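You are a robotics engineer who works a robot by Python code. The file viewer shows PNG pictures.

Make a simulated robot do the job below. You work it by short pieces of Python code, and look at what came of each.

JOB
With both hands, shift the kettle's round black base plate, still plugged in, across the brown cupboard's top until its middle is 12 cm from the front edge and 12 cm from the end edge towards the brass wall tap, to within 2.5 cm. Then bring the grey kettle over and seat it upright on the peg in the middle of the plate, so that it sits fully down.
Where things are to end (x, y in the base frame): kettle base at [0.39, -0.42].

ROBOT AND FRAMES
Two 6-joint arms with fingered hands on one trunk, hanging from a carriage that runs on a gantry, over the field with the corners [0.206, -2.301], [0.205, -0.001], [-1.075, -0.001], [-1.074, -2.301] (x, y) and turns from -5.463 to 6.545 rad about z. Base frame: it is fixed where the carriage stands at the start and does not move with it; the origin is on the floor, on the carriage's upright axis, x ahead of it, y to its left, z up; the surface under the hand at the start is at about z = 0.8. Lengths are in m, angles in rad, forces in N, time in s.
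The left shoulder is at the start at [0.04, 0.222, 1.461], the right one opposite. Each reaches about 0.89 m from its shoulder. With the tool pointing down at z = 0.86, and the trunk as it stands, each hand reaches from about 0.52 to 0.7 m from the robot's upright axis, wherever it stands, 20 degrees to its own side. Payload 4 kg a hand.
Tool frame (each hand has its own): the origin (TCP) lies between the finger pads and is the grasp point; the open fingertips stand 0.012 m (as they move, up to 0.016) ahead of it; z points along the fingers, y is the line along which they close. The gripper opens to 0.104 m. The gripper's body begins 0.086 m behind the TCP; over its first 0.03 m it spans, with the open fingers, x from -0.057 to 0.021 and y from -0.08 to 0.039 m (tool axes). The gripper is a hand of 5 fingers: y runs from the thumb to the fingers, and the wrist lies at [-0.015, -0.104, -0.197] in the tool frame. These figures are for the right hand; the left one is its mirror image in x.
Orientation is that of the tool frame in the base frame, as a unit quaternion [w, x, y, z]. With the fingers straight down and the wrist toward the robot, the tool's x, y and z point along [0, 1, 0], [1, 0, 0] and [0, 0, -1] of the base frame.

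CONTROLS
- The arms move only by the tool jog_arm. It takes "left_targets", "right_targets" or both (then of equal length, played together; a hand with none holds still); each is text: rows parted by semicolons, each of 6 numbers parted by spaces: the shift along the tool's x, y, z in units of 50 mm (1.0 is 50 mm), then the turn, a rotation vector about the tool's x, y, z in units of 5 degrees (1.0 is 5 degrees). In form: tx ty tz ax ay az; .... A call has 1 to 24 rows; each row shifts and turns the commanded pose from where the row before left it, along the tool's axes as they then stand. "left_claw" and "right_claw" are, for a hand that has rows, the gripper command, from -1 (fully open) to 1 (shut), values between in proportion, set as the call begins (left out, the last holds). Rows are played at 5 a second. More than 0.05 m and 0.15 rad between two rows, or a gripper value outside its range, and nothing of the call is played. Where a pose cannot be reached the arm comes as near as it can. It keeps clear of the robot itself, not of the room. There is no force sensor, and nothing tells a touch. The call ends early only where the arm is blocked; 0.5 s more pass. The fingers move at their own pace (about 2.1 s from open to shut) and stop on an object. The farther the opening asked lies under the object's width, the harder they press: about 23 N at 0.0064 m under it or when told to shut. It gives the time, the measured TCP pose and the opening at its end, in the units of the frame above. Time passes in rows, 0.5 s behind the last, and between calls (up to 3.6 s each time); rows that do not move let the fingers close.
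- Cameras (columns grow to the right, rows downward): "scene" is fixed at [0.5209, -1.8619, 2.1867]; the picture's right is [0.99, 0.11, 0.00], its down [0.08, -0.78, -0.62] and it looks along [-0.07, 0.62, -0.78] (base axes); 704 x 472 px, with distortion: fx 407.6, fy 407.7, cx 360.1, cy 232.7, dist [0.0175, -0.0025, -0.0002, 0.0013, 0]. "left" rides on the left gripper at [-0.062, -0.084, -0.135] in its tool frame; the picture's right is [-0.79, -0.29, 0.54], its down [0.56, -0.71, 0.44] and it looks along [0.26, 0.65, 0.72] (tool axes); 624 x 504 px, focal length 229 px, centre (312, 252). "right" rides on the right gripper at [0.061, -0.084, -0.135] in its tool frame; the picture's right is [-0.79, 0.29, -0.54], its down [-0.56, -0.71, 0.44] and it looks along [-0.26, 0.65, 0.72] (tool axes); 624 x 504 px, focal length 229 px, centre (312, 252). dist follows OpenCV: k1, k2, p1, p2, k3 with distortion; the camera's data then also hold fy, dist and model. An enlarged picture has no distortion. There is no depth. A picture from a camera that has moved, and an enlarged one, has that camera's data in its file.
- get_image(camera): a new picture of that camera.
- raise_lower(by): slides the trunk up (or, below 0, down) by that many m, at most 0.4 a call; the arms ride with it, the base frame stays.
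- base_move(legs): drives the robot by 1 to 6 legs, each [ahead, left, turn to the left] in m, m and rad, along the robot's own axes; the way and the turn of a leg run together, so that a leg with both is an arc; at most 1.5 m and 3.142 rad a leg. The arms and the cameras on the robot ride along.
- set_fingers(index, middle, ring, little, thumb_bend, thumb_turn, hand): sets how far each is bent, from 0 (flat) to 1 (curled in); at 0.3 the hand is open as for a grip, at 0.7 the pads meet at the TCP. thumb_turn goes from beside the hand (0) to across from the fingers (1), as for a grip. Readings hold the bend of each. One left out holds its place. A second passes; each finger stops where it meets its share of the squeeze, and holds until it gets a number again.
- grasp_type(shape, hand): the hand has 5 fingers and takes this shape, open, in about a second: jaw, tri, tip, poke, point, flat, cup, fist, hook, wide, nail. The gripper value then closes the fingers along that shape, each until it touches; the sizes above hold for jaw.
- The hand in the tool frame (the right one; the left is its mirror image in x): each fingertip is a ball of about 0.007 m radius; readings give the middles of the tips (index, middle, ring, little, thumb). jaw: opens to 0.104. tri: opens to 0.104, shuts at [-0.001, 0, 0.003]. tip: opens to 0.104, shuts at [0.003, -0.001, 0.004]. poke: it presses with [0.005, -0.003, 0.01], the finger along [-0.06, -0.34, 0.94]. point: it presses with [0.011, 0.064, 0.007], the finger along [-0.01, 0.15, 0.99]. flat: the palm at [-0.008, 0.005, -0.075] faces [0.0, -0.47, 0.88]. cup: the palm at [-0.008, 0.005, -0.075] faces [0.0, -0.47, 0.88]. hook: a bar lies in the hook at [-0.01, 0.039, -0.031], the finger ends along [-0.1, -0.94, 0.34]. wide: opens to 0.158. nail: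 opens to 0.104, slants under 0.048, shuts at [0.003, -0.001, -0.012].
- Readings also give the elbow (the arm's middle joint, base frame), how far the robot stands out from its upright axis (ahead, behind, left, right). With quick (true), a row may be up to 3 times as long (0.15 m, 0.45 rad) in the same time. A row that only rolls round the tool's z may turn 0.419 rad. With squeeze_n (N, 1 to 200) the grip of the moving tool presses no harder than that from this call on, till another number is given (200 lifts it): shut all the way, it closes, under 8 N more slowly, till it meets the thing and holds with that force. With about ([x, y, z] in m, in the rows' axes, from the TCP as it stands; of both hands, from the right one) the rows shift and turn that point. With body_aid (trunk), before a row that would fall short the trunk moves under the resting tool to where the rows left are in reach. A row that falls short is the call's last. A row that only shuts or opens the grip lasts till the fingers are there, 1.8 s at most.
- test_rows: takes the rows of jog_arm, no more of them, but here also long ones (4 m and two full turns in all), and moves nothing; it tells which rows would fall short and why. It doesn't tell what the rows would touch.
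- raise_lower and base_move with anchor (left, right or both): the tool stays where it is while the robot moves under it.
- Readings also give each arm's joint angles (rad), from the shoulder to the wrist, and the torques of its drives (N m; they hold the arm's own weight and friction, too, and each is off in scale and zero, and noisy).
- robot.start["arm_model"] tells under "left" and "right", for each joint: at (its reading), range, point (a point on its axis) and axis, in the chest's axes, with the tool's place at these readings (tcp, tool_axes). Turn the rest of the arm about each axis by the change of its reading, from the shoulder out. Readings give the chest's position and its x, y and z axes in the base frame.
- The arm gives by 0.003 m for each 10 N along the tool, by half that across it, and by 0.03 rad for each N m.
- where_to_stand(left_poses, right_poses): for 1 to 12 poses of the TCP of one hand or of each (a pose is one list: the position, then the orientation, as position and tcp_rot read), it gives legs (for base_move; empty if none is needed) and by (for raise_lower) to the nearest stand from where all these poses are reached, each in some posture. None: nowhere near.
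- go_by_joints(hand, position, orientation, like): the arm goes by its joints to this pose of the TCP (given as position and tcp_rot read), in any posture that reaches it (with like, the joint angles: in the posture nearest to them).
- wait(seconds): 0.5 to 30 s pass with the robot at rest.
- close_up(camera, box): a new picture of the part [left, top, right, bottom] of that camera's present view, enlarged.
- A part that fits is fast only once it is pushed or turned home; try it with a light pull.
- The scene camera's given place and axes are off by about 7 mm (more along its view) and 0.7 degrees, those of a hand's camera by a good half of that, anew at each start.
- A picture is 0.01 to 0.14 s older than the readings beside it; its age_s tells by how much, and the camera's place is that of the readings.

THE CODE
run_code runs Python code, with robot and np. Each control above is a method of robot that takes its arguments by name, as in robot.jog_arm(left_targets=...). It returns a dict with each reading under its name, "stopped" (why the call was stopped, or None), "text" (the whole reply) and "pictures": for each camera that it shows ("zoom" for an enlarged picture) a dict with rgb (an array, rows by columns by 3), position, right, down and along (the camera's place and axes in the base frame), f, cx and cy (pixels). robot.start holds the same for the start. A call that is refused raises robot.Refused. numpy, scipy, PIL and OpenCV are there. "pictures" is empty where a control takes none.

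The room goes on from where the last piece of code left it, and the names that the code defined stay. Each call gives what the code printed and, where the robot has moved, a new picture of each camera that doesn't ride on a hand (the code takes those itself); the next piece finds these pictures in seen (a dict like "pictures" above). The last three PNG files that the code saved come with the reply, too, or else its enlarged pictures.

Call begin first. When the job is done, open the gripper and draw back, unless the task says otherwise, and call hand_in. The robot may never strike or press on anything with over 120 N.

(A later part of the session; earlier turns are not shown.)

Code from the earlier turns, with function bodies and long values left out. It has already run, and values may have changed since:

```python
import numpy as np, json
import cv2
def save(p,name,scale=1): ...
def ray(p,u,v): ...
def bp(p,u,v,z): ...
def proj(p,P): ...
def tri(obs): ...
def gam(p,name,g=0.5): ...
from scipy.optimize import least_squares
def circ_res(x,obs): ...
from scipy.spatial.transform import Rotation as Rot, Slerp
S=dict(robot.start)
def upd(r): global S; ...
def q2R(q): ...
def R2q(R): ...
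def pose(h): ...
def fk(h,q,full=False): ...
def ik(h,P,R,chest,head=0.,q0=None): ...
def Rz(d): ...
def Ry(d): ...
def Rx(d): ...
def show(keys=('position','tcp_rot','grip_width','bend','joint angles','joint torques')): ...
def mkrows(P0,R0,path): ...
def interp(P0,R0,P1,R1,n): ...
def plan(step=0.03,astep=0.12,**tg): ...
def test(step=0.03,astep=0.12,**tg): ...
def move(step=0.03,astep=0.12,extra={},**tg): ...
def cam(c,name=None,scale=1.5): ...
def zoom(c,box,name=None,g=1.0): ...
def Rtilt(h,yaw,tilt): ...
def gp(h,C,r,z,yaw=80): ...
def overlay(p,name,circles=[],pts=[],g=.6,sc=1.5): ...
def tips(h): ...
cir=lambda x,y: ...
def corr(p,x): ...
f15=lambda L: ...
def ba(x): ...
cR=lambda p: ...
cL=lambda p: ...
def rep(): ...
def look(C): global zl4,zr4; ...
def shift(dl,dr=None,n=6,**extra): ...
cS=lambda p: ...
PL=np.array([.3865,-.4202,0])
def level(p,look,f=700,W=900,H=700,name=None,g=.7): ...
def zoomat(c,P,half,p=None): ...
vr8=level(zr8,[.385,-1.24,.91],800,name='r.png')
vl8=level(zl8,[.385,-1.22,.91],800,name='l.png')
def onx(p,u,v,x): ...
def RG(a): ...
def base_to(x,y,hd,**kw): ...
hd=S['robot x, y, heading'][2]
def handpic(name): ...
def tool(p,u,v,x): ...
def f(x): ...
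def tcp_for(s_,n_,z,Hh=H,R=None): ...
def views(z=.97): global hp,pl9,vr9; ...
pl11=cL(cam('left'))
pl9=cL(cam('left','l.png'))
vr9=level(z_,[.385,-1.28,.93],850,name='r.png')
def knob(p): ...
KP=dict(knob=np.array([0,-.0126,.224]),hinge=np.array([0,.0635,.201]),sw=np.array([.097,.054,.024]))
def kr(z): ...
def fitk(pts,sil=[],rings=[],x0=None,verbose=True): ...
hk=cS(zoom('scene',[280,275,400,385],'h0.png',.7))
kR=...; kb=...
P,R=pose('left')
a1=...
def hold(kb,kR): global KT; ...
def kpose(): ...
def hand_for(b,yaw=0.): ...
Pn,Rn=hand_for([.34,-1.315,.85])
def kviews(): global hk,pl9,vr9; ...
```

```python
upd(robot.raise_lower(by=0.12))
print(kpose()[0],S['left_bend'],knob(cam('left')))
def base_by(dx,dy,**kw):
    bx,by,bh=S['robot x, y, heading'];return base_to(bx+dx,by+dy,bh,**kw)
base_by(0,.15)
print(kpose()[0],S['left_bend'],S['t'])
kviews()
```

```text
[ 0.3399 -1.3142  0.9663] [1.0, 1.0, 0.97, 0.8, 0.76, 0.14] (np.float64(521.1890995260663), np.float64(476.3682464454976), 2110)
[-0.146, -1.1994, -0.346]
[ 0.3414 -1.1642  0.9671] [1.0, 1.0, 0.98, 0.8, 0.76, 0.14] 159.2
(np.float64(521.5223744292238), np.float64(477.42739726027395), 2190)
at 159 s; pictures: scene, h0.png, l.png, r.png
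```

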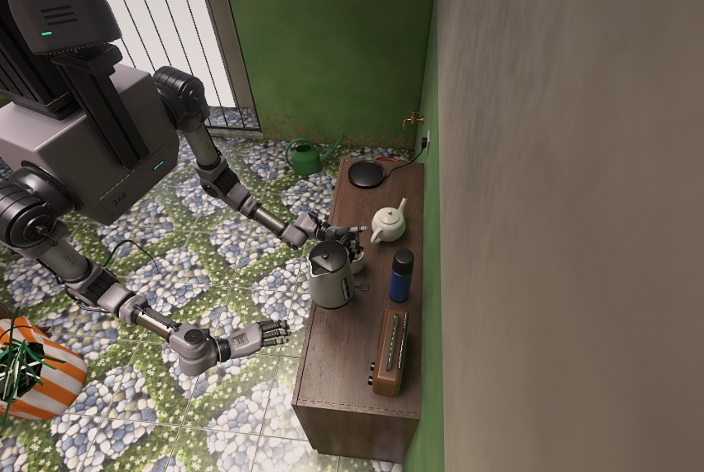

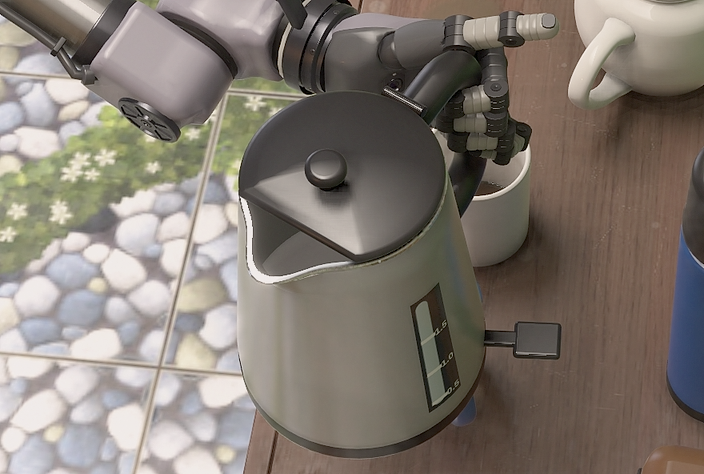

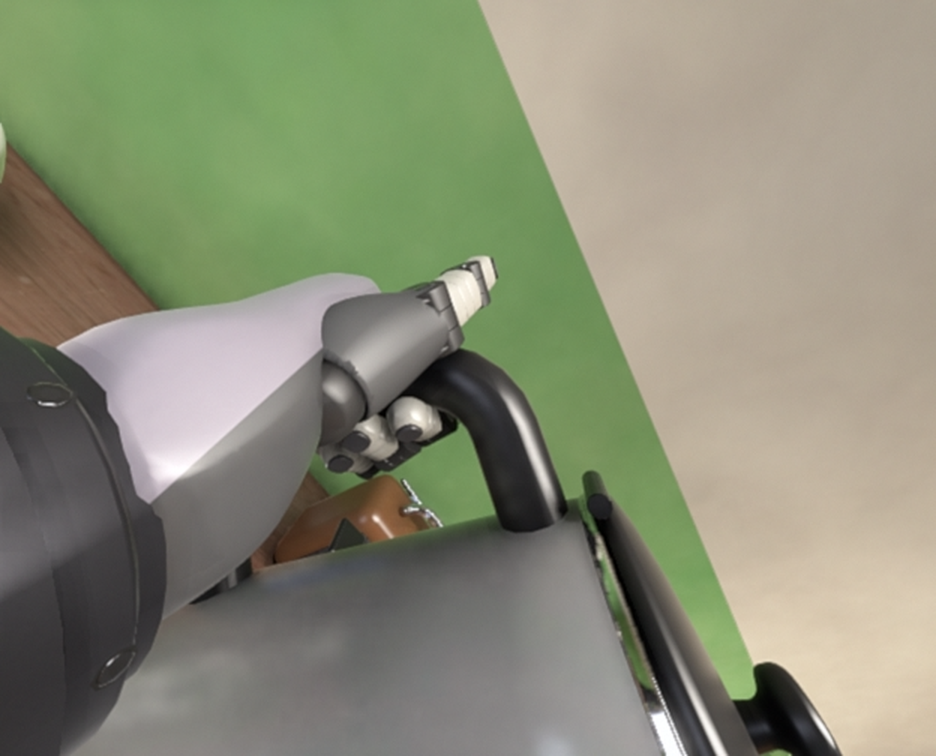

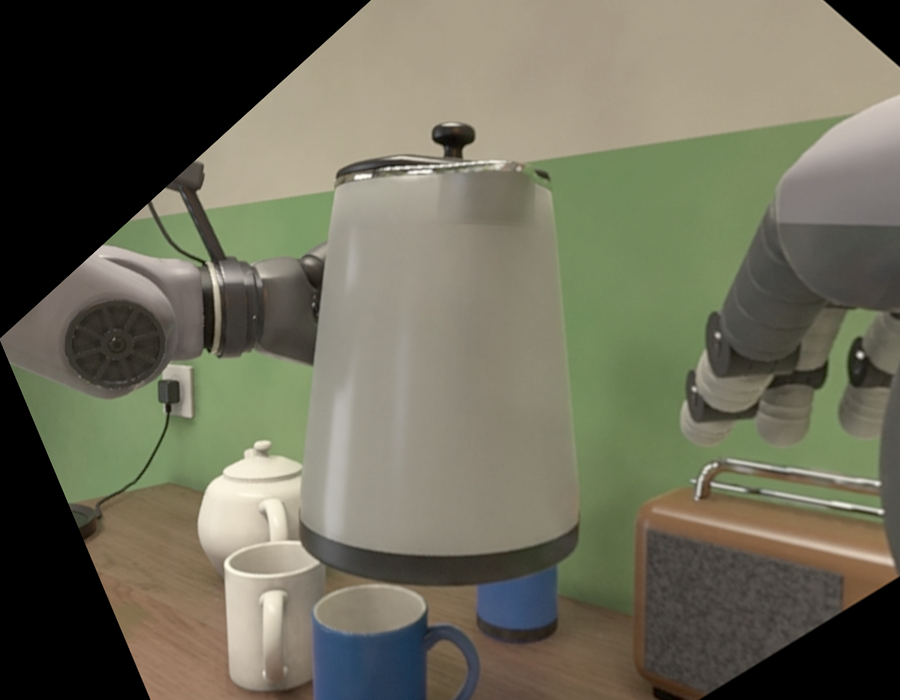

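```python
for dy in(.25,.25):
    base_by(0,dy);print(kpose()[0],S['left_bend'],knob(cam('left')))
d=PL-kpose()[0]
base_by(d[0],d[1]);print(kpose()[0],S['left_bend'],S['t'])
show(('position','joint angles'))
kviews()
```

```text
[-0.149, -0.9526, -0.342]
[ 0.3393 -0.9142  0.9672] [1.0, 1.0, 0.98, 0.8, 0.76, 0.14] (np.float64(521.5031531531531), np.float64(477.72387387387386), 2220)
[-0.1481, -0.6974, -0.34]
[ 0.3376 -0.6596  0.968 ] [1.0, 1.0, 0.98, 0.8, 0.76, 0.14] (np.float64(522.3030726256983), np.float64(479.6024208566108), 2148)
[-0.0946, -0.4588, -0.349]
[ 0.3903 -0.4211  0.9683] [1.0, 1.0, 0.98, 0.8, 0.76, 0.14] 165.0
left position=[0.4718, -0.3605, 1.1252] joint angles=[-0.14, 0.091, 0.0, 1.216, -0.084, 0.524, 1.883]
right position=[0.2413, -0.6359, 1.0378] joint angles=[-0.279, -0.065, 0.0, 1.731, 1.199, -0.929, -1.485]
base [-0.0946, -0.4588, -0.349] chest [-0.0961, -0.4569, 1.606] t 165.0
(np.float64(521.105808194507), np.float64(476.28365601080594), 2221)
at 165 s; pictures: scene, h0.png, l.png, r.png
```

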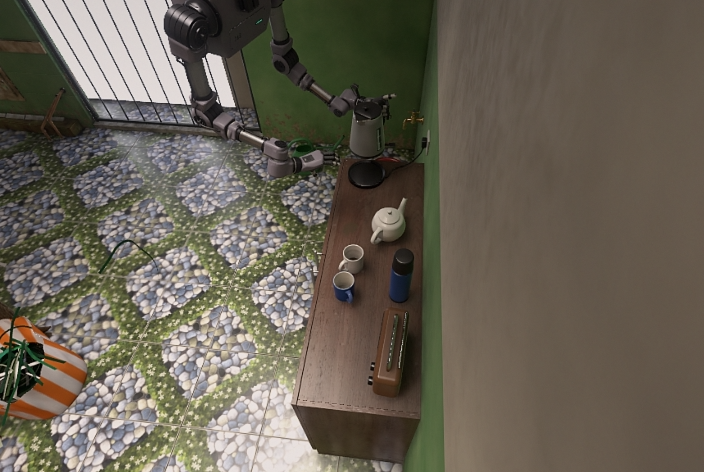

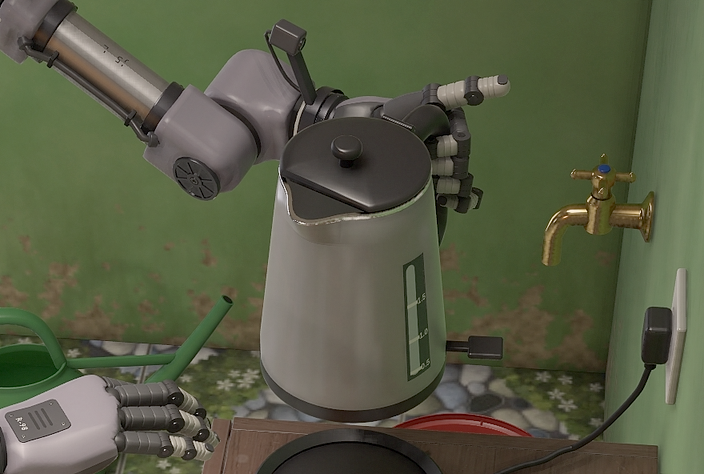

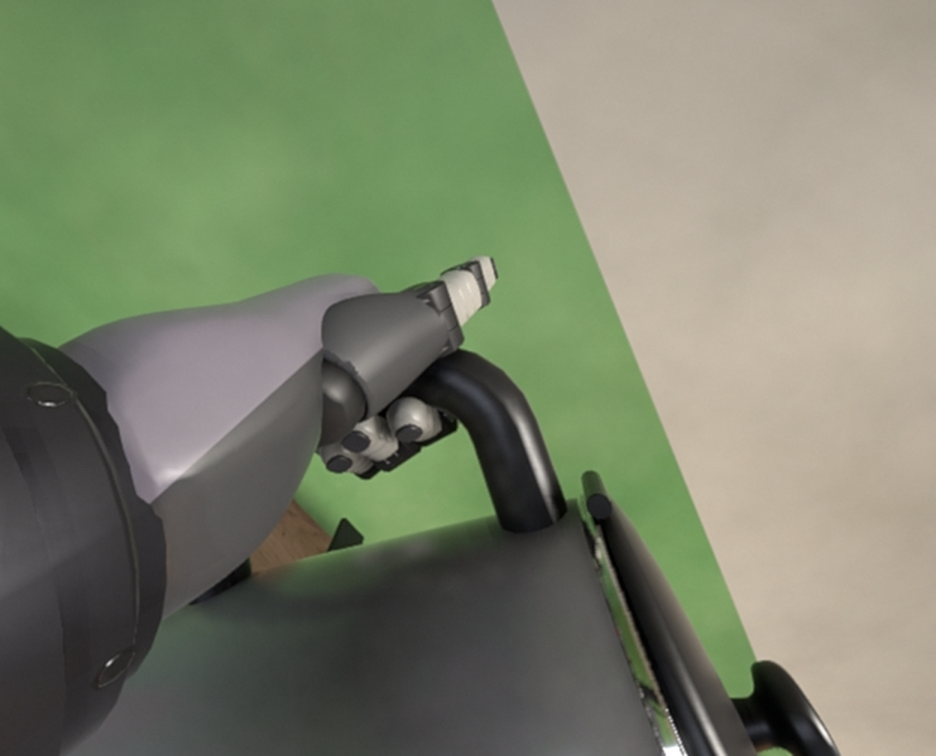

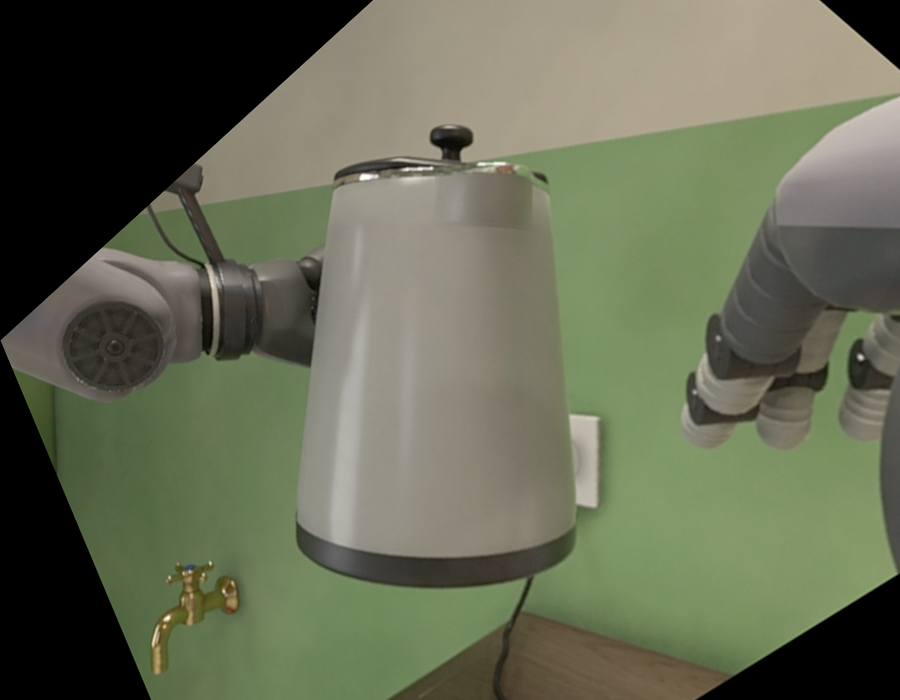

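```python
upd(robot.raise_lower(by=-0.115))
print(kpose()[0]);show(('position',))
def kviews2():
    global hk,pl9,vr9,vb
    kb,kR=kpose();c=kb+kR@[0,0,.09]
    u,v=proj(cS(cam('scene')),PL+[0,0,.84]);hk=cS(zoom('scene',[u-45,v-42,u+45,v+18],'h0.png',.6))
    pl9=cL(cam('left'));print(knob(pl9))
    z_=zoomat('right',c,135);vr9=level(z_,c,700,name='r.png')
    z_=zoomat('right',PL+[0,0,.83],75);vb=level(z_,PL+[0,0,.83],1400,name='b.png',g=.55)
kviews2()
```

```text
[ 0.3888 -0.4212  0.8543]
left position=[0.4703, -0.3609, 1.0113]
right position=[0.2425, -0.6359, 0.9249]
base [-0.0957, -0.4565, -0.35] chest [-0.0956, -0.4556, 1.4915] t 167.0
(np.float64(521.0489849955869), np.float64(476.68887908208296), 2266)
at 167 s; pictures: scene, h0.png, r.png, b.png
```

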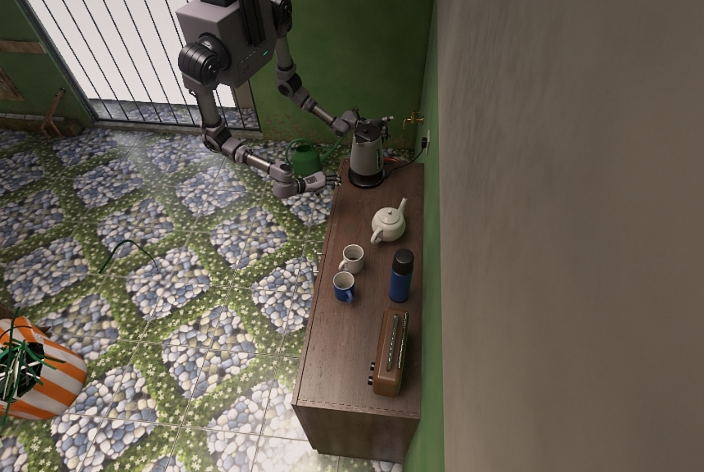

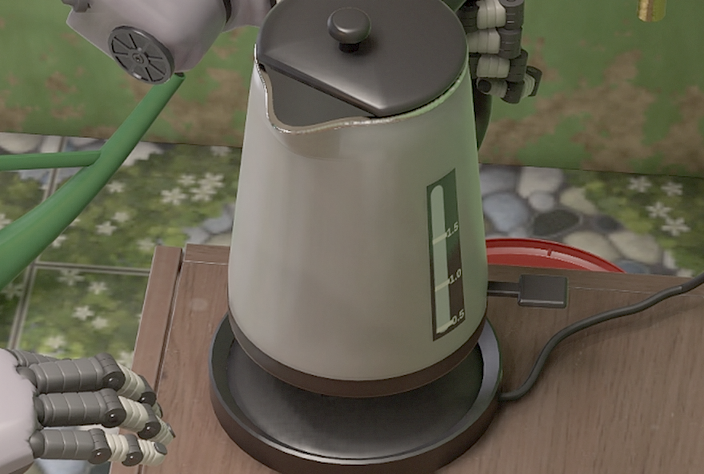

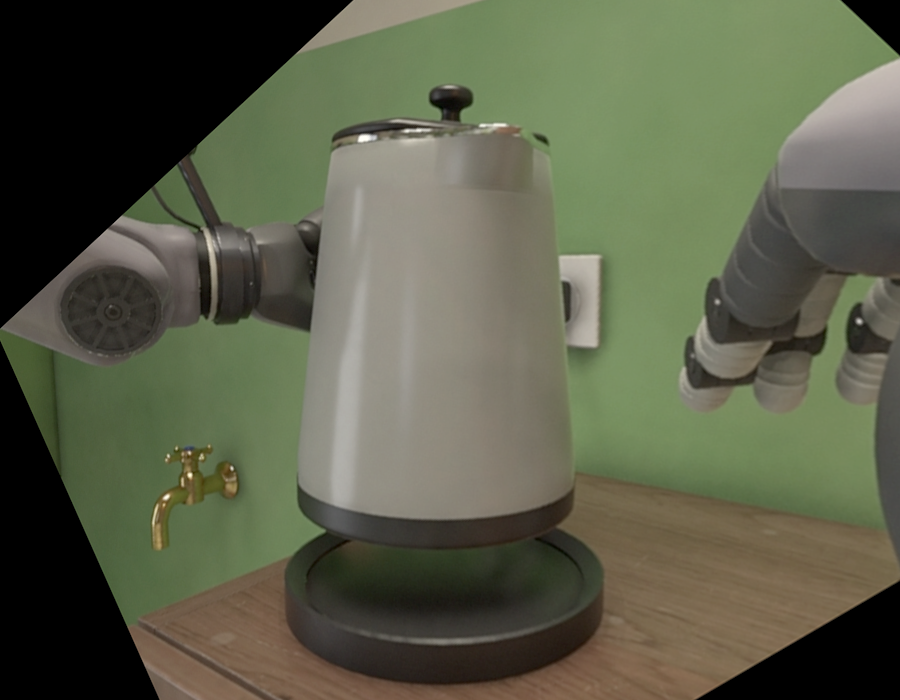

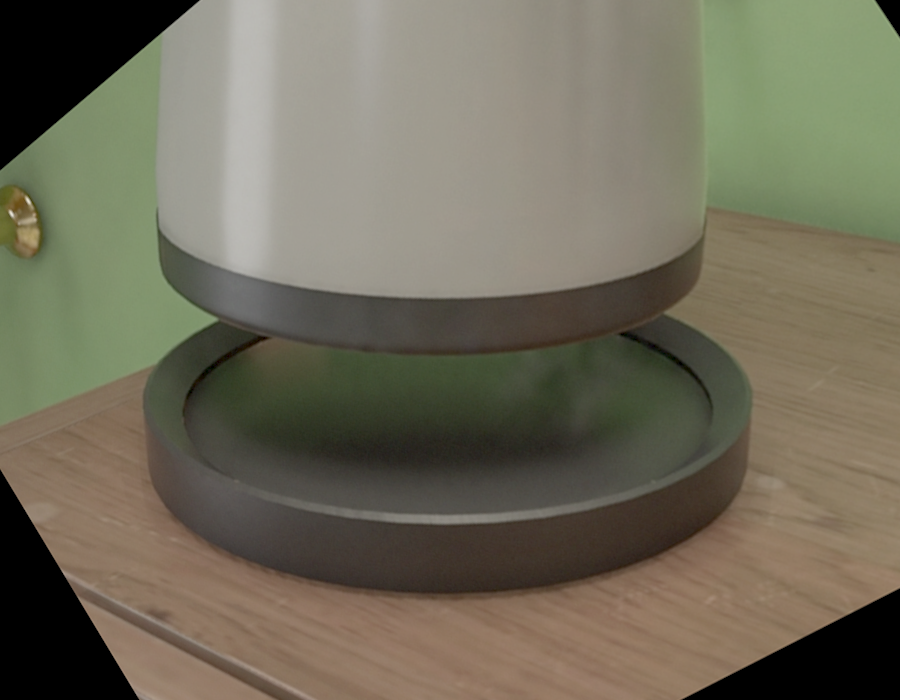

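```python
bandB=[(165,238),(200,262),(260,283),(330,294),(420,298),(520,293),(600,280),(660,260),(700,232)]
rimB=[(143,408),(160,445),(235,490),(330,515),(430,524),(520,521),(620,503),(700,470),(745,425),(752,400),(150,375),(200,330),(720,345)]
bandS=[(229,310),(240,332),(265,356),(300,372),(350,380),(400,376),(440,360),(470,337),(485,312)]
rimS=[(208,370),(215,410),(245,445),(290,468),(420,463),(470,435),(497,395),(501,365),(490,325),(222,322)]
def ringres(p,c,r,L):
    a=np.linspace(0,2*np.pi,3000);Q=np.array(c)+np.c_[r*np.cos(a),r*np.sin(a),0*a];out=[]
    for u,v in L:
        o,d=ray(p,u,v);E=Q-o;E=E-np.outer(E@d,d);i=np.argmin((E**2).sum(1));n=Q[i]-c;out.append(np.linalg.norm(E[i])*np.sign(E[i]@n))
    return np.array(out)
def anchor(p,L,w=.004):
    s=least_squares(lambda x:np.r_[ringres(p,PL+[0,0,.8217]+x,.0905,L)/.0007,x/w],np.zeros(3)+1e-4,diff_step=None)
    q=dict(p);q['position']=p['position']-s.x;print('cam shift',s.x,np.abs(s.fun).max().round(1));return q,s.x
vbA,shB=anchor(vb,rimB);hkA,shS=anchor(hk,rimS,.008)
vrA=dict(vr9);vrA['position']=vr9['position']-shB
kb,kR=kpose()
kb,kR=fitk([(vrA,'knob',(451,98)),(hkA,'knob',(349,24)),(hkA,'sw',(543,290)),(pl9,'hinge',(596/1.5,494/1.5))],
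  sil=[(vrA,[(330,170),(318,260),(307,370),(298,470),(553,170),(560,260),(568,370),(574,470)]),(hkA,[(250,100),(238,200),(229,290),(471,100),(480,200),(487,280)])],
  rings=[(vbA,.0125,.0777,bandB),(hkA,.0125,.0777,bandS)],x0=np.r_[kb,Rot.from_matrix(kR).as_rotvec()])
s=least_squares(lambda x:np.r_[ringres(vbA,x[:3],x[3],bandB),ringres(hkA,x[:3],x[3],bandS)],[.385,-.42,.865,.078]);print(s.x,np.round(s.fun*1000,1))
```

```text
cam shift [ 0.0001  0.0012 -0.0009] 0.5
cam shift [-0.0009 -0.0186  0.0065] 3.3
bottom centre [ 0.3879 -0.4114  0.8611] axis [ 0.0062 -0.0197  0.9998] tilt 1.2 handle dir 64.4 res [-0.8 -0.8  4.5 -0.2  0.1  0.1  0.3  1.4  1.5  4.8  4.1  7.6 -0.9  0.6
  0.5 -0.1  1.8  2.4  2.8  2.5 -0.8 -0.  -0.4  0.3  0.6  0.7  0.5  0.6
  0.9  0.5  0.1  0.4  0.5  0.4  1.7  0.1  1.2  2.3  3.7  4.7  4.2  4.
  2.2  0.3]
[ 0.3876 -0.4103  0.8735  0.0771] [ 0.5  0.1 -0.6 -0.7 -0.7 -0.9 -1.2 -1.8 -3.8 -0.7  0.3  0.9  1.7  2.4
  1.8  1.9  0.6 -0.7]
at 167 s; pictures: none, as the robot has not moved
```

```python
hk=cS(zoom('scene',[335,150,400,194],'h0.png',.5))
```

```text
at 167 s; pictures: h0.png
```

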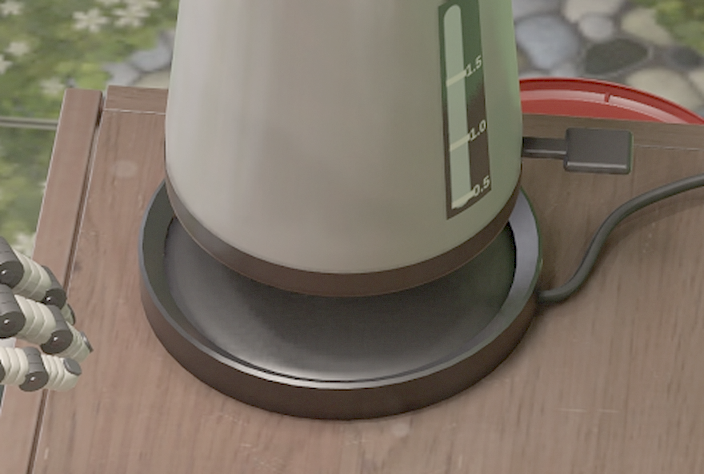

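```python
rimS=[(138,250),(147,290),(180,335),(230,368),(290,386),(340,390),(400,383),(460,360),(510,322),(538,280),(543,248),(533,205),(160,188),(146,214)]
bandS=[(165,170),(178,200),(210,232),(260,260),(310,272),(350,274),(400,268),(450,250),(495,215),(517,182)]
hkA,shS=anchor(hk,rimS,.008)
s=least_squares(lambda x:np.r_[ringres(vbA,x[:3],x[3],bandB[:-1]),ringres(hkA,x[:3],x[3],bandS)],[.385,-.42,.865,.078]);print(s.x,np.round(s.fun*1000,1))
kb,kR=kpose()
kb,kR=fitk([(vrA,'knob',(451,98)),(hkA,'sw',(599,151))],
  sil=[(vrA,[(330,170),(318,260),(307,370),(298,470),(553,170),(560,260),(568,370),(574,470)]),(hkA,[(179,10),(171,80),(165,140),(513,10),(518,80),(521,130)])],
  rings=[(vbA,.0125,.0777,bandB[:-1]),(hkA,.0125,.0777,bandS)],x0=np.r_[kb,Rot.from_matrix(kR).as_rotvec()])
```

```text
cam shift [-0.0014 -0.0014 -0.0021] 1.4
[ 0.387  -0.4147  0.8746  0.0789] [ 0.2  0.1 -0.4 -0.3 -0.1  0.1  0.3  0.7 -0.2 -0.1  0.5 -0.1 -0.2 -0.3
 -0.3 -0.2  0.4 -0.1]
bottom centre [ 0.3862 -0.4145  0.86  ] axis [0.0266 0.002  0.9996] tilt 1.5 handle dir 61.7 res [-0.6 -0.4  3.1 -1.4 -0.  -0.   0.1  1.6  1.5  0.9  1.6  1.7  1.6  0.8
  1.9  1.3  0.4  1.1  1.6  1.7  0.3  0.3  0.8  0.6  0.1  0.4  0.9  1.5
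  1.1  0.9  0.1  0.2  0.1  0.3  0.5  0.6  0.6  0.9]
at 167 s; pictures: none, as the robot has not moved
```

```python
hold(np.array([.3867,-.4146,.860]),Rot.from_rotvec([0,.012,0]).as_matrix()@Rz(-27))
Pn,Rn=hand_for(PL+[0,0,.831])
move(step=.003,astep=.005,left=(Pn,Rn))
print(kpose()[0],S['left_joint torques'])
def kv3():
    global hk,vb,pl9
    hk=cS(zoom('scene',[335,150,400,194],'h0.png',.5))
    z_=zoomat('right',PL+[0,0,.83],75);vb=level(z_,PL+[0,0,.83],1400,name='b.png',g=.55)
    pl9=cL(cam('left'));print(knob(pl9))
kv3()
```

```text
left [ 0.4694 -0.3653  0.9824] err [ 0.0011  0.0012 -0.0009] [0.1 0.  0.2]
[ 0.3878 -0.419   0.83  ] [13.33, 2.54, 0.05, 11.76, -0.21, 3.43, 1.52]
(np.float64(521.0231239092495), np.float64(477.456369982548), 2292)
at 170 s; pictures: scene, h0.png, b.png
```

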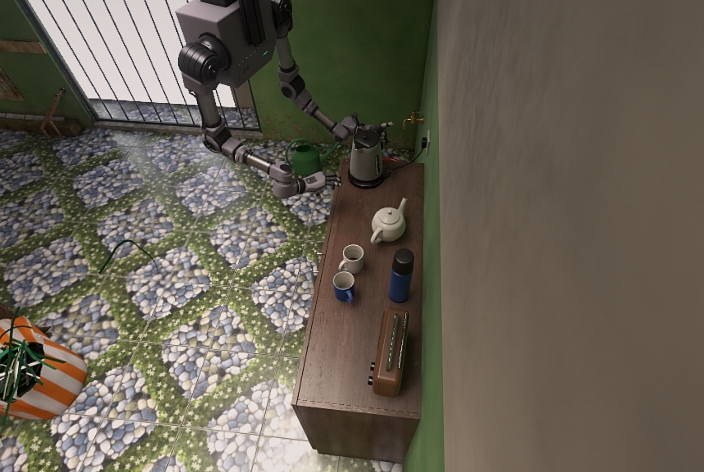

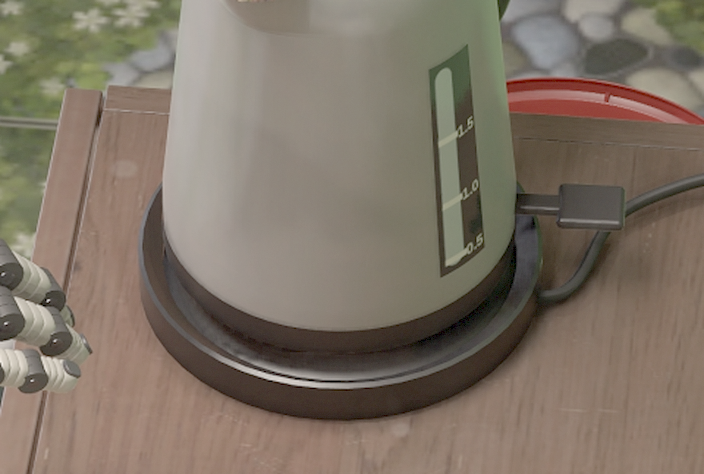

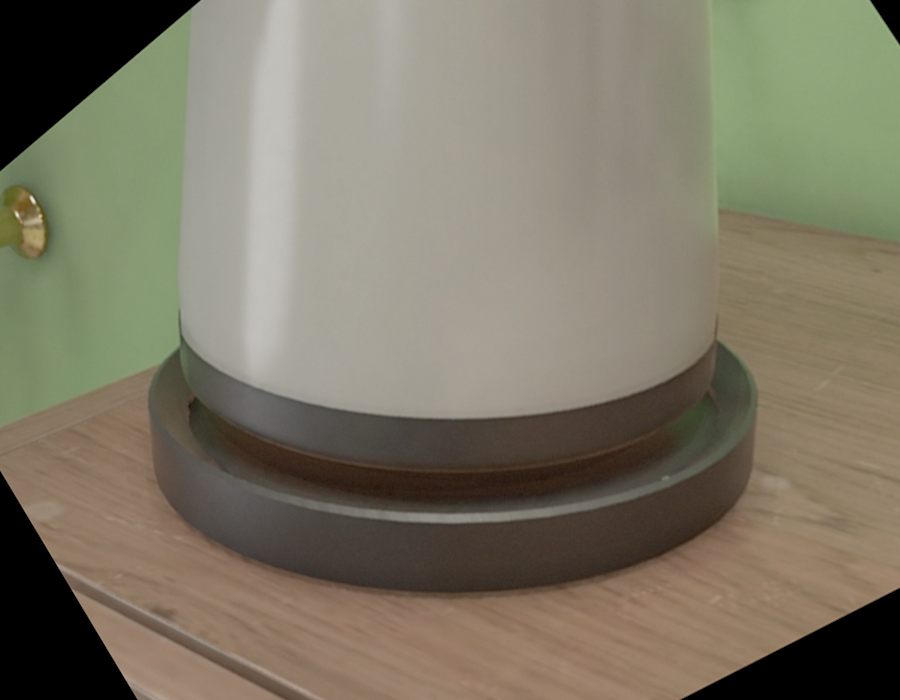

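```python
bandB=[(183,338),(205,365),(260,392),(330,410),(400,418),(470,419),(540,414),(610,400),(670,378),(708,350)]
rimB=[(149,403),(165,443),(240,489),(335,514),(435,522),(525,519),(625,502),(705,468),(750,423),(757,398),(158,368),(735,355)]
bandS=[(163,232),(178,262),(210,292),(260,318),(310,329),(350,331),(400,324),(450,304),(490,272),(511,242)]
vbA,shB=anchor(vb,rimB);hkA=dict(hk);hkA['position']=hk['position']-shS
s=least_squares(lambda x:np.r_[ringres(vbA,x[:3],x[3],bandB),ringres(hkA,x[:3],x[3],bandS)],[.385,-.42,.845,.078]);print(s.x,np.round(s.fun*1000,1))
off=PL[:2]-s.x[:2];print(off)
off=np.clip(off,-.003,.003)
shift([off[0],off[1],-.006],False,n=4);print(kpose()[0],S['left_joint torques'])
for i in range(3):
    shift([0,0,-.004],False,n=3);print(kpose()[0],S['left_joint torques'],knob(cam('left')),S['left_bend'])
kv3()
```

```text
cam shift [ 0.0005 -0.0003 -0.0004] 0.6
[ 0.3856 -0.4193  0.8442  0.0788] [ 0.5  0.1  0.  -0.2 -0.2 -0.1 -0.3 -0.2 -0.2 -0.4 -0.6 -0.2  0.6  0.4
  0.4  0.2  0.1  0.2  0.3 -0.6]
[ 0.0009 -0.0009]
[ 0.3899 -0.4213  0.8237] [13.62, 1.81, 0.06, 11.4, -0.16, 3.39, 1.44]
[ 0.3874 -0.4227  0.8195] [13.56, 1.93, -0.02, 11.51, -0.1, 3.22, 1.41] (np.float64(521.0350801212646), np.float64(477.18622780424425), 2309) [1.0, 1.0, 0.98, 0.8, 0.76, 0.14]
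[ 0.3874 -0.4226  0.818 ] [12.19, 1.52, 0.0, 10.23, -0.53, 2.62, 1.09] (np.float64(522.54398708636), np.float64(476.83414043583537), 2478) [1.0, 1.0, 0.98, 0.8, 0.76, 0.14]
[ 0.3883 -0.4211  0.816 ] [6.28, 1.8, 0.02, 5.69, -0.41, 0.38, 0.74] (np.float64(525.974726518295), np.float64(475.70237646171256), 2651) [1.0, 1.0, 0.98, 0.81, 0.76, 0.14]
(np.float64(525.9275797373358), np.float64(475.74296435272043), 2665)
at 174 s; pictures: scene, h0.png, b.png
```

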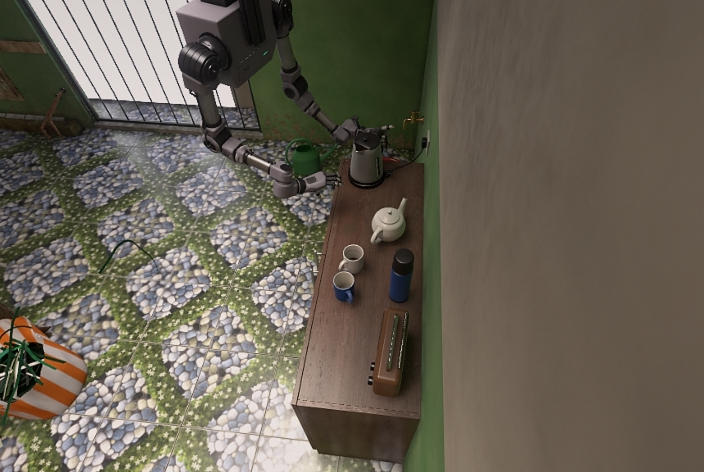

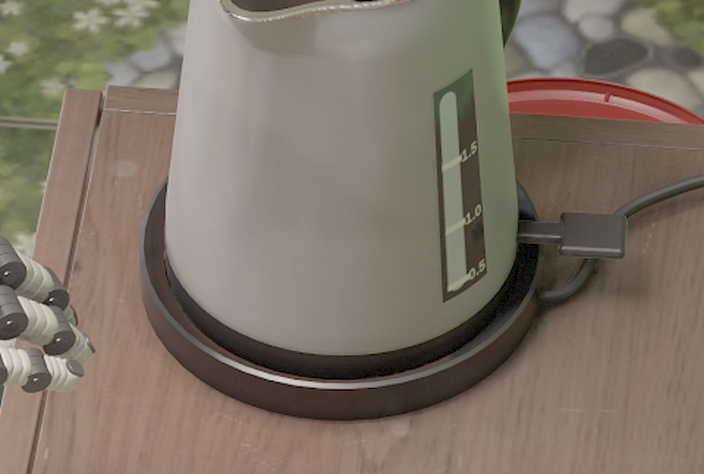

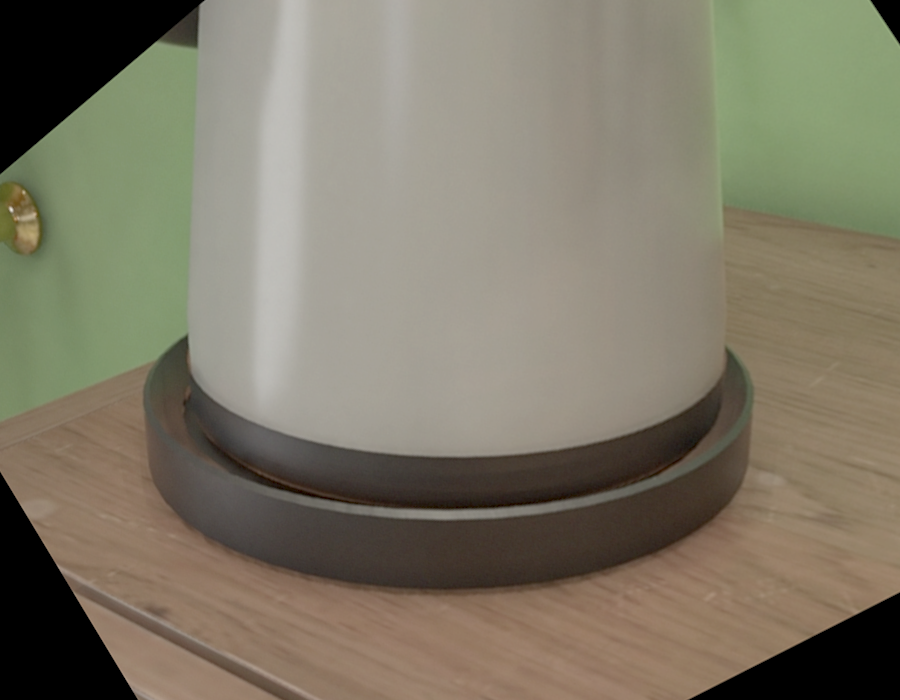

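```python
bandB=[(191,378),(215,405),(265,430),(335,448),(400,455),(470,457),(545,452),(615,437),(675,414),(716,384)]
rimB=[(144,399),(160,440),(235,486),(330,511),(430,519),(520,516),(620,499),(700,465),(746,420),(753,394),(153,364),(731,351)]
bandS=[(166,255),(181,286),(213,316),(262,342),(312,353),(352,355),(402,348),(452,328),(493,296),(515,264)]
vbA,shB=anchor(vb,rimB);hkA=dict(hk);hkA['position']=hk['position']-shS
s=least_squares(lambda x:np.r_[ringres(vbA,x[:3],x[3],bandB),ringres(hkA,x[:3],x[3],bandS)],[.385,-.42,.845,.078]);print(s.x,np.round(s.fun*1000,1),PL[:2]-s.x[:2])
# band height while on the table, for reference
b8=[(453,570),(470,595),(510,620),(570,640),(640,647),(720,640),(770,625)]
s8=least_squares(lambda x:ringres(vr8,x[:3],.0788,b8),[.385,-1.321,.812]);print(s8.x)
for p,top,bot in[(vr8,(640,647),(640,681)),(vl8,(600,527),(600,550))]:
    B=bp(p,*bot,.799);o,d=ray(p,*top);t=np.dot(B[:2]-o[:2],d[:2])/np.dot(d[:2],d[:2]);print(B,o+t*d)
z_=zoomat('right',PL+[0,0,.92],135);vr9=level(z_,PL+[0,0,.92],800,name='r.png')
z_=zoomat('right',PL+[-.05,-.05,.82],45);vb2=level(z_,PL+[-.05,-.05,.82],2400,name='b.png',g=.45)
```

```text
cam shift [0.0005 0.0013 0.0003] 0.7
[ 0.3872 -0.4216  0.8333  0.0797] [ 0.4 -0.3 -0.3 -0.2  0.1  0.  -0.2  0.1 -0.  -0.7 -0.1 -0.1  0.5  0.1
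  0.2 -0.  -0.   0.3  0.4 -0.3] [-0.0007  0.0014]
[ 0.3928 -1.3196  0.8115]
[ 0.3135 -1.3352  0.799 ] [ 0.3135 -1.3346  0.8132]
[ 0.3246 -1.2829  0.799 ] [ 0.325  -1.2825  0.813 ]
at 174 s; pictures: r.png, b.png
```

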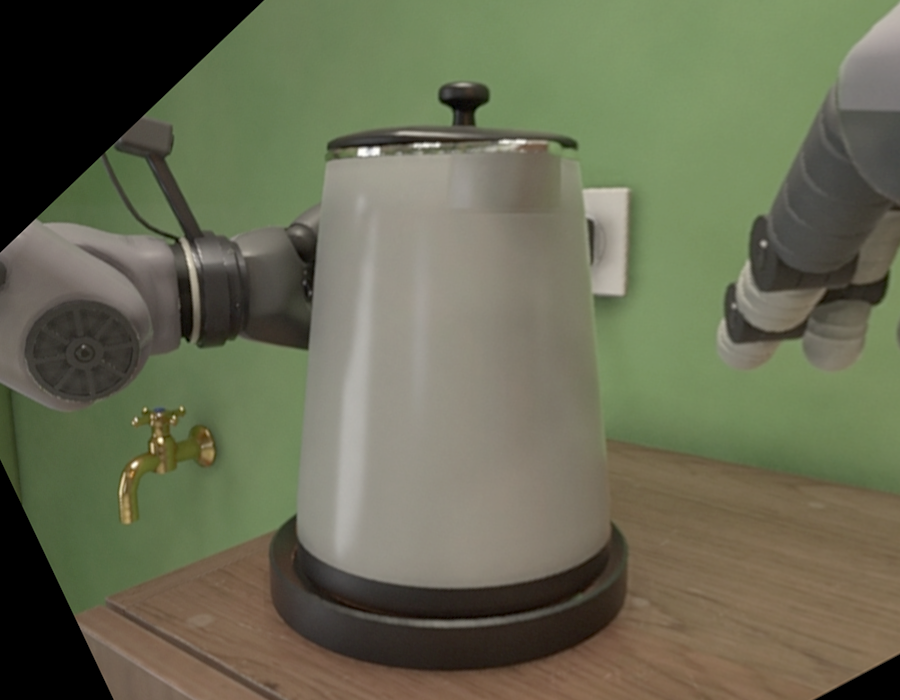

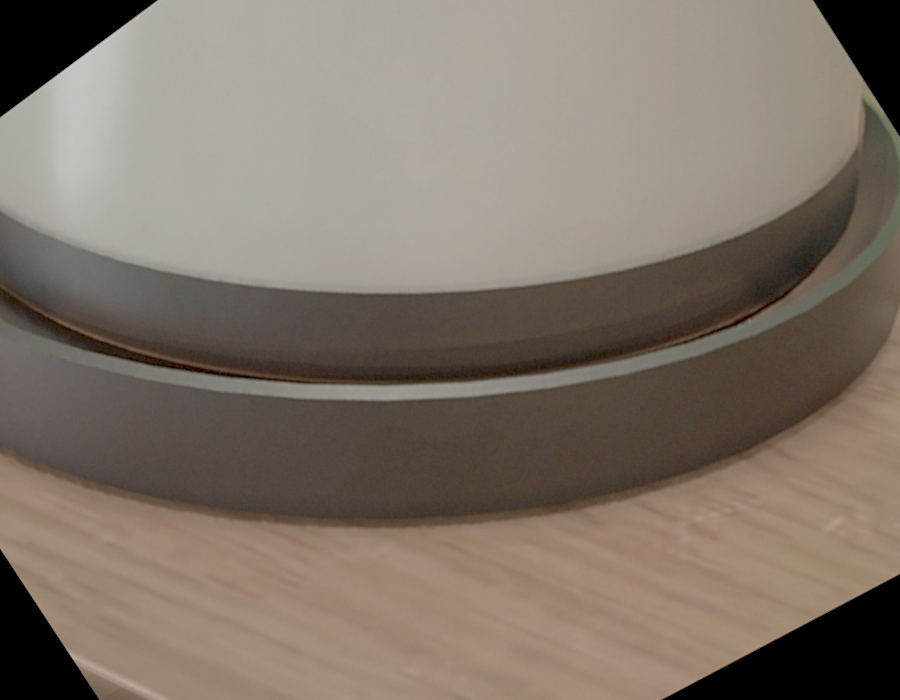

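```python
BOX=None
def track(name=None):
    global BOX,VB0
    if BOX is None:
        p=cam('right');u,v=proj(p,PL+[0,0,.83]);BOX=[int(u-93),int(v-75),int(u+93),int(v+75)];VB0=None
    z_=cR(zoom('right',BOX))
    if VB0 is None:VB0=z_
    q=dict(VB0);q['rgb']=z_['rgb'];q=level(q,PL+[0,0,.83],1400,name=name,g=.55)
    g=cv2.GaussianBlur(q['rgb'].astype(np.float32),(0,0),1.2);L=g.mean(2)
    out=[]
    for u in(230,450,680):
        col=L[380:480,u-6:u+7].mean(1);d=-np.gradient(col);i=np.argmax(d);w=d[i-2:i+3];out.append(380+i+np.dot(w,np.arange(-2,3))/w.sum())
    G=g[...,1]-g[...,2]
    for a,b,sg in((160,220,-1),(700,760,1)):
        row=G[120:180,a:b].mean(0);d=sg*np.gradient(row);i=np.argmax(d);w=d[i-2:i+3];out.append(a+i+np.dot(w,np.arange(-2,3))/w.sum())
    col=L[565:610,430:470].mean(1);d=np.gradient(col);i=np.argmax(d);w=d[i-2:i+3];out.append(565+i+np.dot(w,np.arange(-2,3))/w.sum())
    print('band v',np.round(out[:3],1),'sides',np.round(out[3:5],1),'plate foot',round(out[5],1),'tq',S['left_joint torques'])
    return q
track()
shift([-.0005,.002,.001],False,n=3);track()
shift([0,0,-.002],False,n=3);track()
shift([0,0,-.002],False,n=3);vb=track('b.png')
print(kpose()[0],S['left_bend'])
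```

```text
band v [410.9 456.1 412. ] sides [193.2 716. ] plate foot 595.1 tq [6.28, 1.8, 0.02, 5.69, -0.41, 0.38, 0.74]
band v [408.  454.1 410. ] sides [194.1 716. ] plate foot 594.2 tq [7.1, 2.68, 0.02, 5.68, -0.07, 0.9, 0.73]
band v [406.9 450.9 407.9] sides [193.9 715.9] plate foot 596.1 tq [4.85, 1.99, 0.09, 4.68, -0.34, 0.02, 0.53]
band v [405.  449.1 406.9] sides [194. 716.] plate foot 597.2 tq [2.97, 0.93, 0.08, 2.73, -0.44, -1.04, 0.32]
[ 0.3882 -0.4196  0.8151] [1.0, 1.0, 0.98, 0.81, 0.76, 0.13]
at 177 s; pictures: scene, b.png
```

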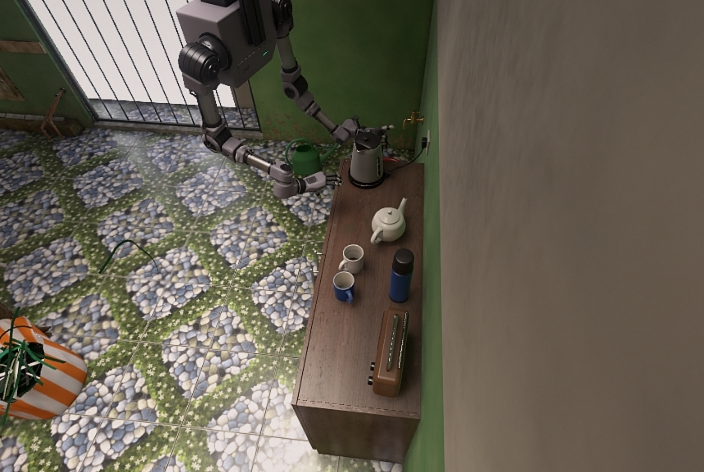

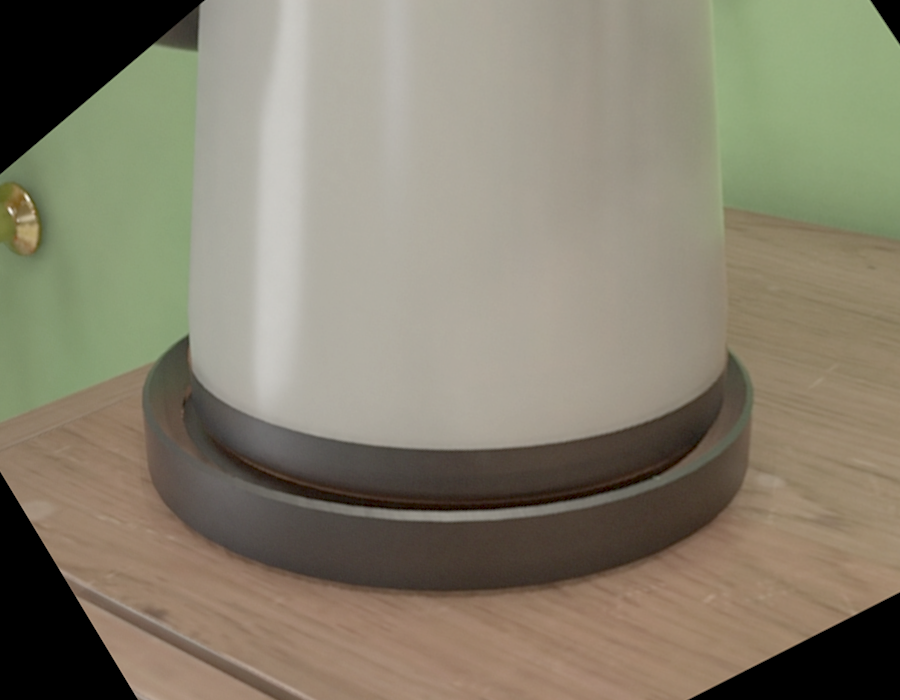

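```python
def edge(sig,a,sg):
    d=sg*np.gradient(sig);i=int(np.argmax(d[2:-2]))+2;w=np.clip(d[i-2:i+3],0,None);return a+i+np.dot(w,np.arange(-2,3))/w.sum()
def track(name=None,sname=None):
    z_=cR(zoom('right',BOX))
    q=dict(VB0);q['rgb']=z_['rgb'];q=level(q,PL+[0,0,.83],1400,name=name,g=.55)
    g=cv2.GaussianBlur(q['rgb'].astype(np.float32),(0,0),1.2);L=g.mean(2);B=g[...,2]
    bv=[edge(L[350:480,u-6:u+7].mean(1),350,-1) for u in(230,450,680)]
    kl=edge(B[270:300,165:215].mean(0),165,1);kr_=edge(B[270:300,700:750].mean(0),700,-1)
    tl=edge(B[60:90,175:225].mean(0),175,1);tr=edge(B[60:90,690:740].mean(0),690,-1)
    pl_=edge(L[410:425,125:160].mean(0),125,-1);pr_=edge(L[410:425,738:775].mean(0),738,1)
    pf=edge(L[565:610,430:470].mean(1),565,1)
    sz=zoom('scene',[335,150,400,194],sname,.5);s_=cv2.GaussianBlur(sz['rgb'].astype(np.float32),(0,0),1.5);Ls=s_.mean(2)
    sv=[edge(Ls[250:372,u-5:u+6].mean(1),250,-1) for u in(205,342,480)]
    print('band v',np.round(bv,1),'k mid %.1f top mid %.1f plate mid %.1f foot %.1f'%((kl+kr_)/2,(tl+tr)/2,(pl_+pr_)/2,pf),'scene',np.round(sv,1),'| tq',S['left_joint torques'][3],S['left_joint torques'][5:],'z %.4f'%kpose()[0][2])
    return q
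track()
for i in range(3):
    shift([0,0,.004],False,n=3);track()
vb=track('b.png','h0.png')
```

```text
band v [405.  449.1 406.9] k mid 457.5 top mid 457.2 plate mid 447.1 foot 597.2 scene [305. 352. 309.] | tq 2.73 [-1.04, 0.32] z 0.8151
band v [404.1 452.  409.1] k mid 459.9 top mid 459.3 plate mid 446.5 foot 595.0 scene [307.  354.1 311.9] | tq 5.7 [0.94, 0.67] z 0.8168
band v [409.  454.8 407.1] k mid 452.5 top mid 453.8 plate mid 449.3 foot 593.0 scene [309.  353.8 308. ] | tq 11.27 [3.05, 1.24] z 0.8185
band v [403.  446.9 397. ] k mid 446.0 top mid 448.7 plate mid 449.6 foot 592.9 scene [303.1 347.  298. ] | tq 11.79 [3.25, 1.42] z 0.8207
band v [403.  446.9 397. ] k mid 446.1 top mid 448.8 plate mid 449.6 foot 592.9 scene [303.1 347.  298. ] | tq 11.79 [3.25, 1.42] z 0.8207
at 180 s; pictures: scene, b.png, h0.png
```

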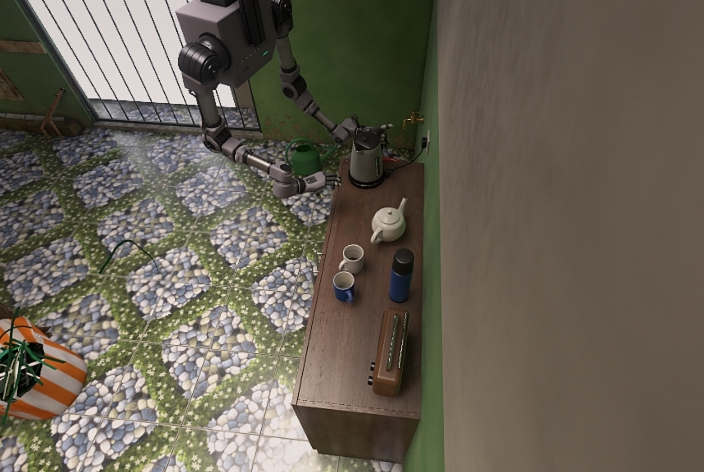

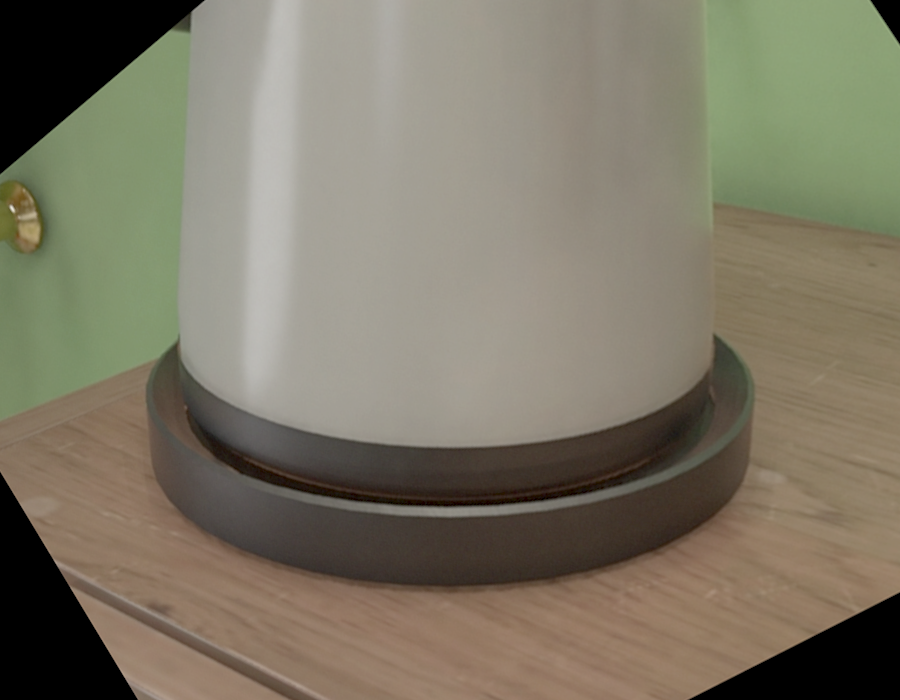

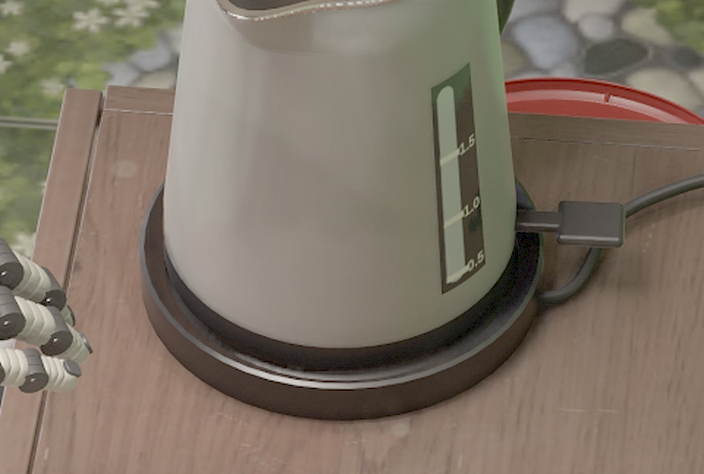

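```python
def turn_about(rv_deg,c,d=(0,0,0),n=3):
    P,R=pose('left');Q=Rot.from_rotvec(np.radians(rv_deg)).as_matrix()
    rows=mkrows(P,R,interp(P,R,np.array(c)+Q@(P-np.array(c))+d,Q@R,n))
    return upd(robot.jog_arm(left_targets='; '.join(rows)))
ax=np.array([.82,.57,0])  # view direction of the right camera
turn_about(-0.6*ax,kpose()[0]);track()
for i in range(5):
    shift([0,0,-.002],False,n=2);vb=track('b.png','h0.png')
    if S['left_joint torques'][3]<7.5:break
```

```text
band v [405.  445.  392.9] k mid 443.5 top mid 443.7 plate mid 449.6 foot 591.9 scene [303.  344.8 294. ] | tq 11.44 [3.46, 1.54] z 0.8217
band v [414.9 454.1 398. ] k mid 441.5 top mid 441.5 plate mid 449.6 foot 591.1 scene [306.  347.1 294. ] | tq 11.4 [3.45, 1.46] z 0.8193
band v [414.1 455.  402.9] k mid 444.4 top mid 444.1 plate mid 450.0 foot 592.0 scene [307. 349. 298.] | tq 10.99 [3.25, 1.39] z 0.8190
band v [415.1 456.1 405. ] k mid 445.7 top mid 445.7 plate mid 450.0 foot 593.1 scene [307.  350.1 300. ] | tq 9.44 [2.35, 1.22] z 0.8170
band v [413.  451.7 400.9] k mid 444.8 top mid 443.7 plate mid 448.6 foot 595.0 scene [304.  347.8 261.2] | tq 5.68 [0.47, 0.81] z 0.8165
at 184 s; pictures: scene, b.png, h0.png
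```

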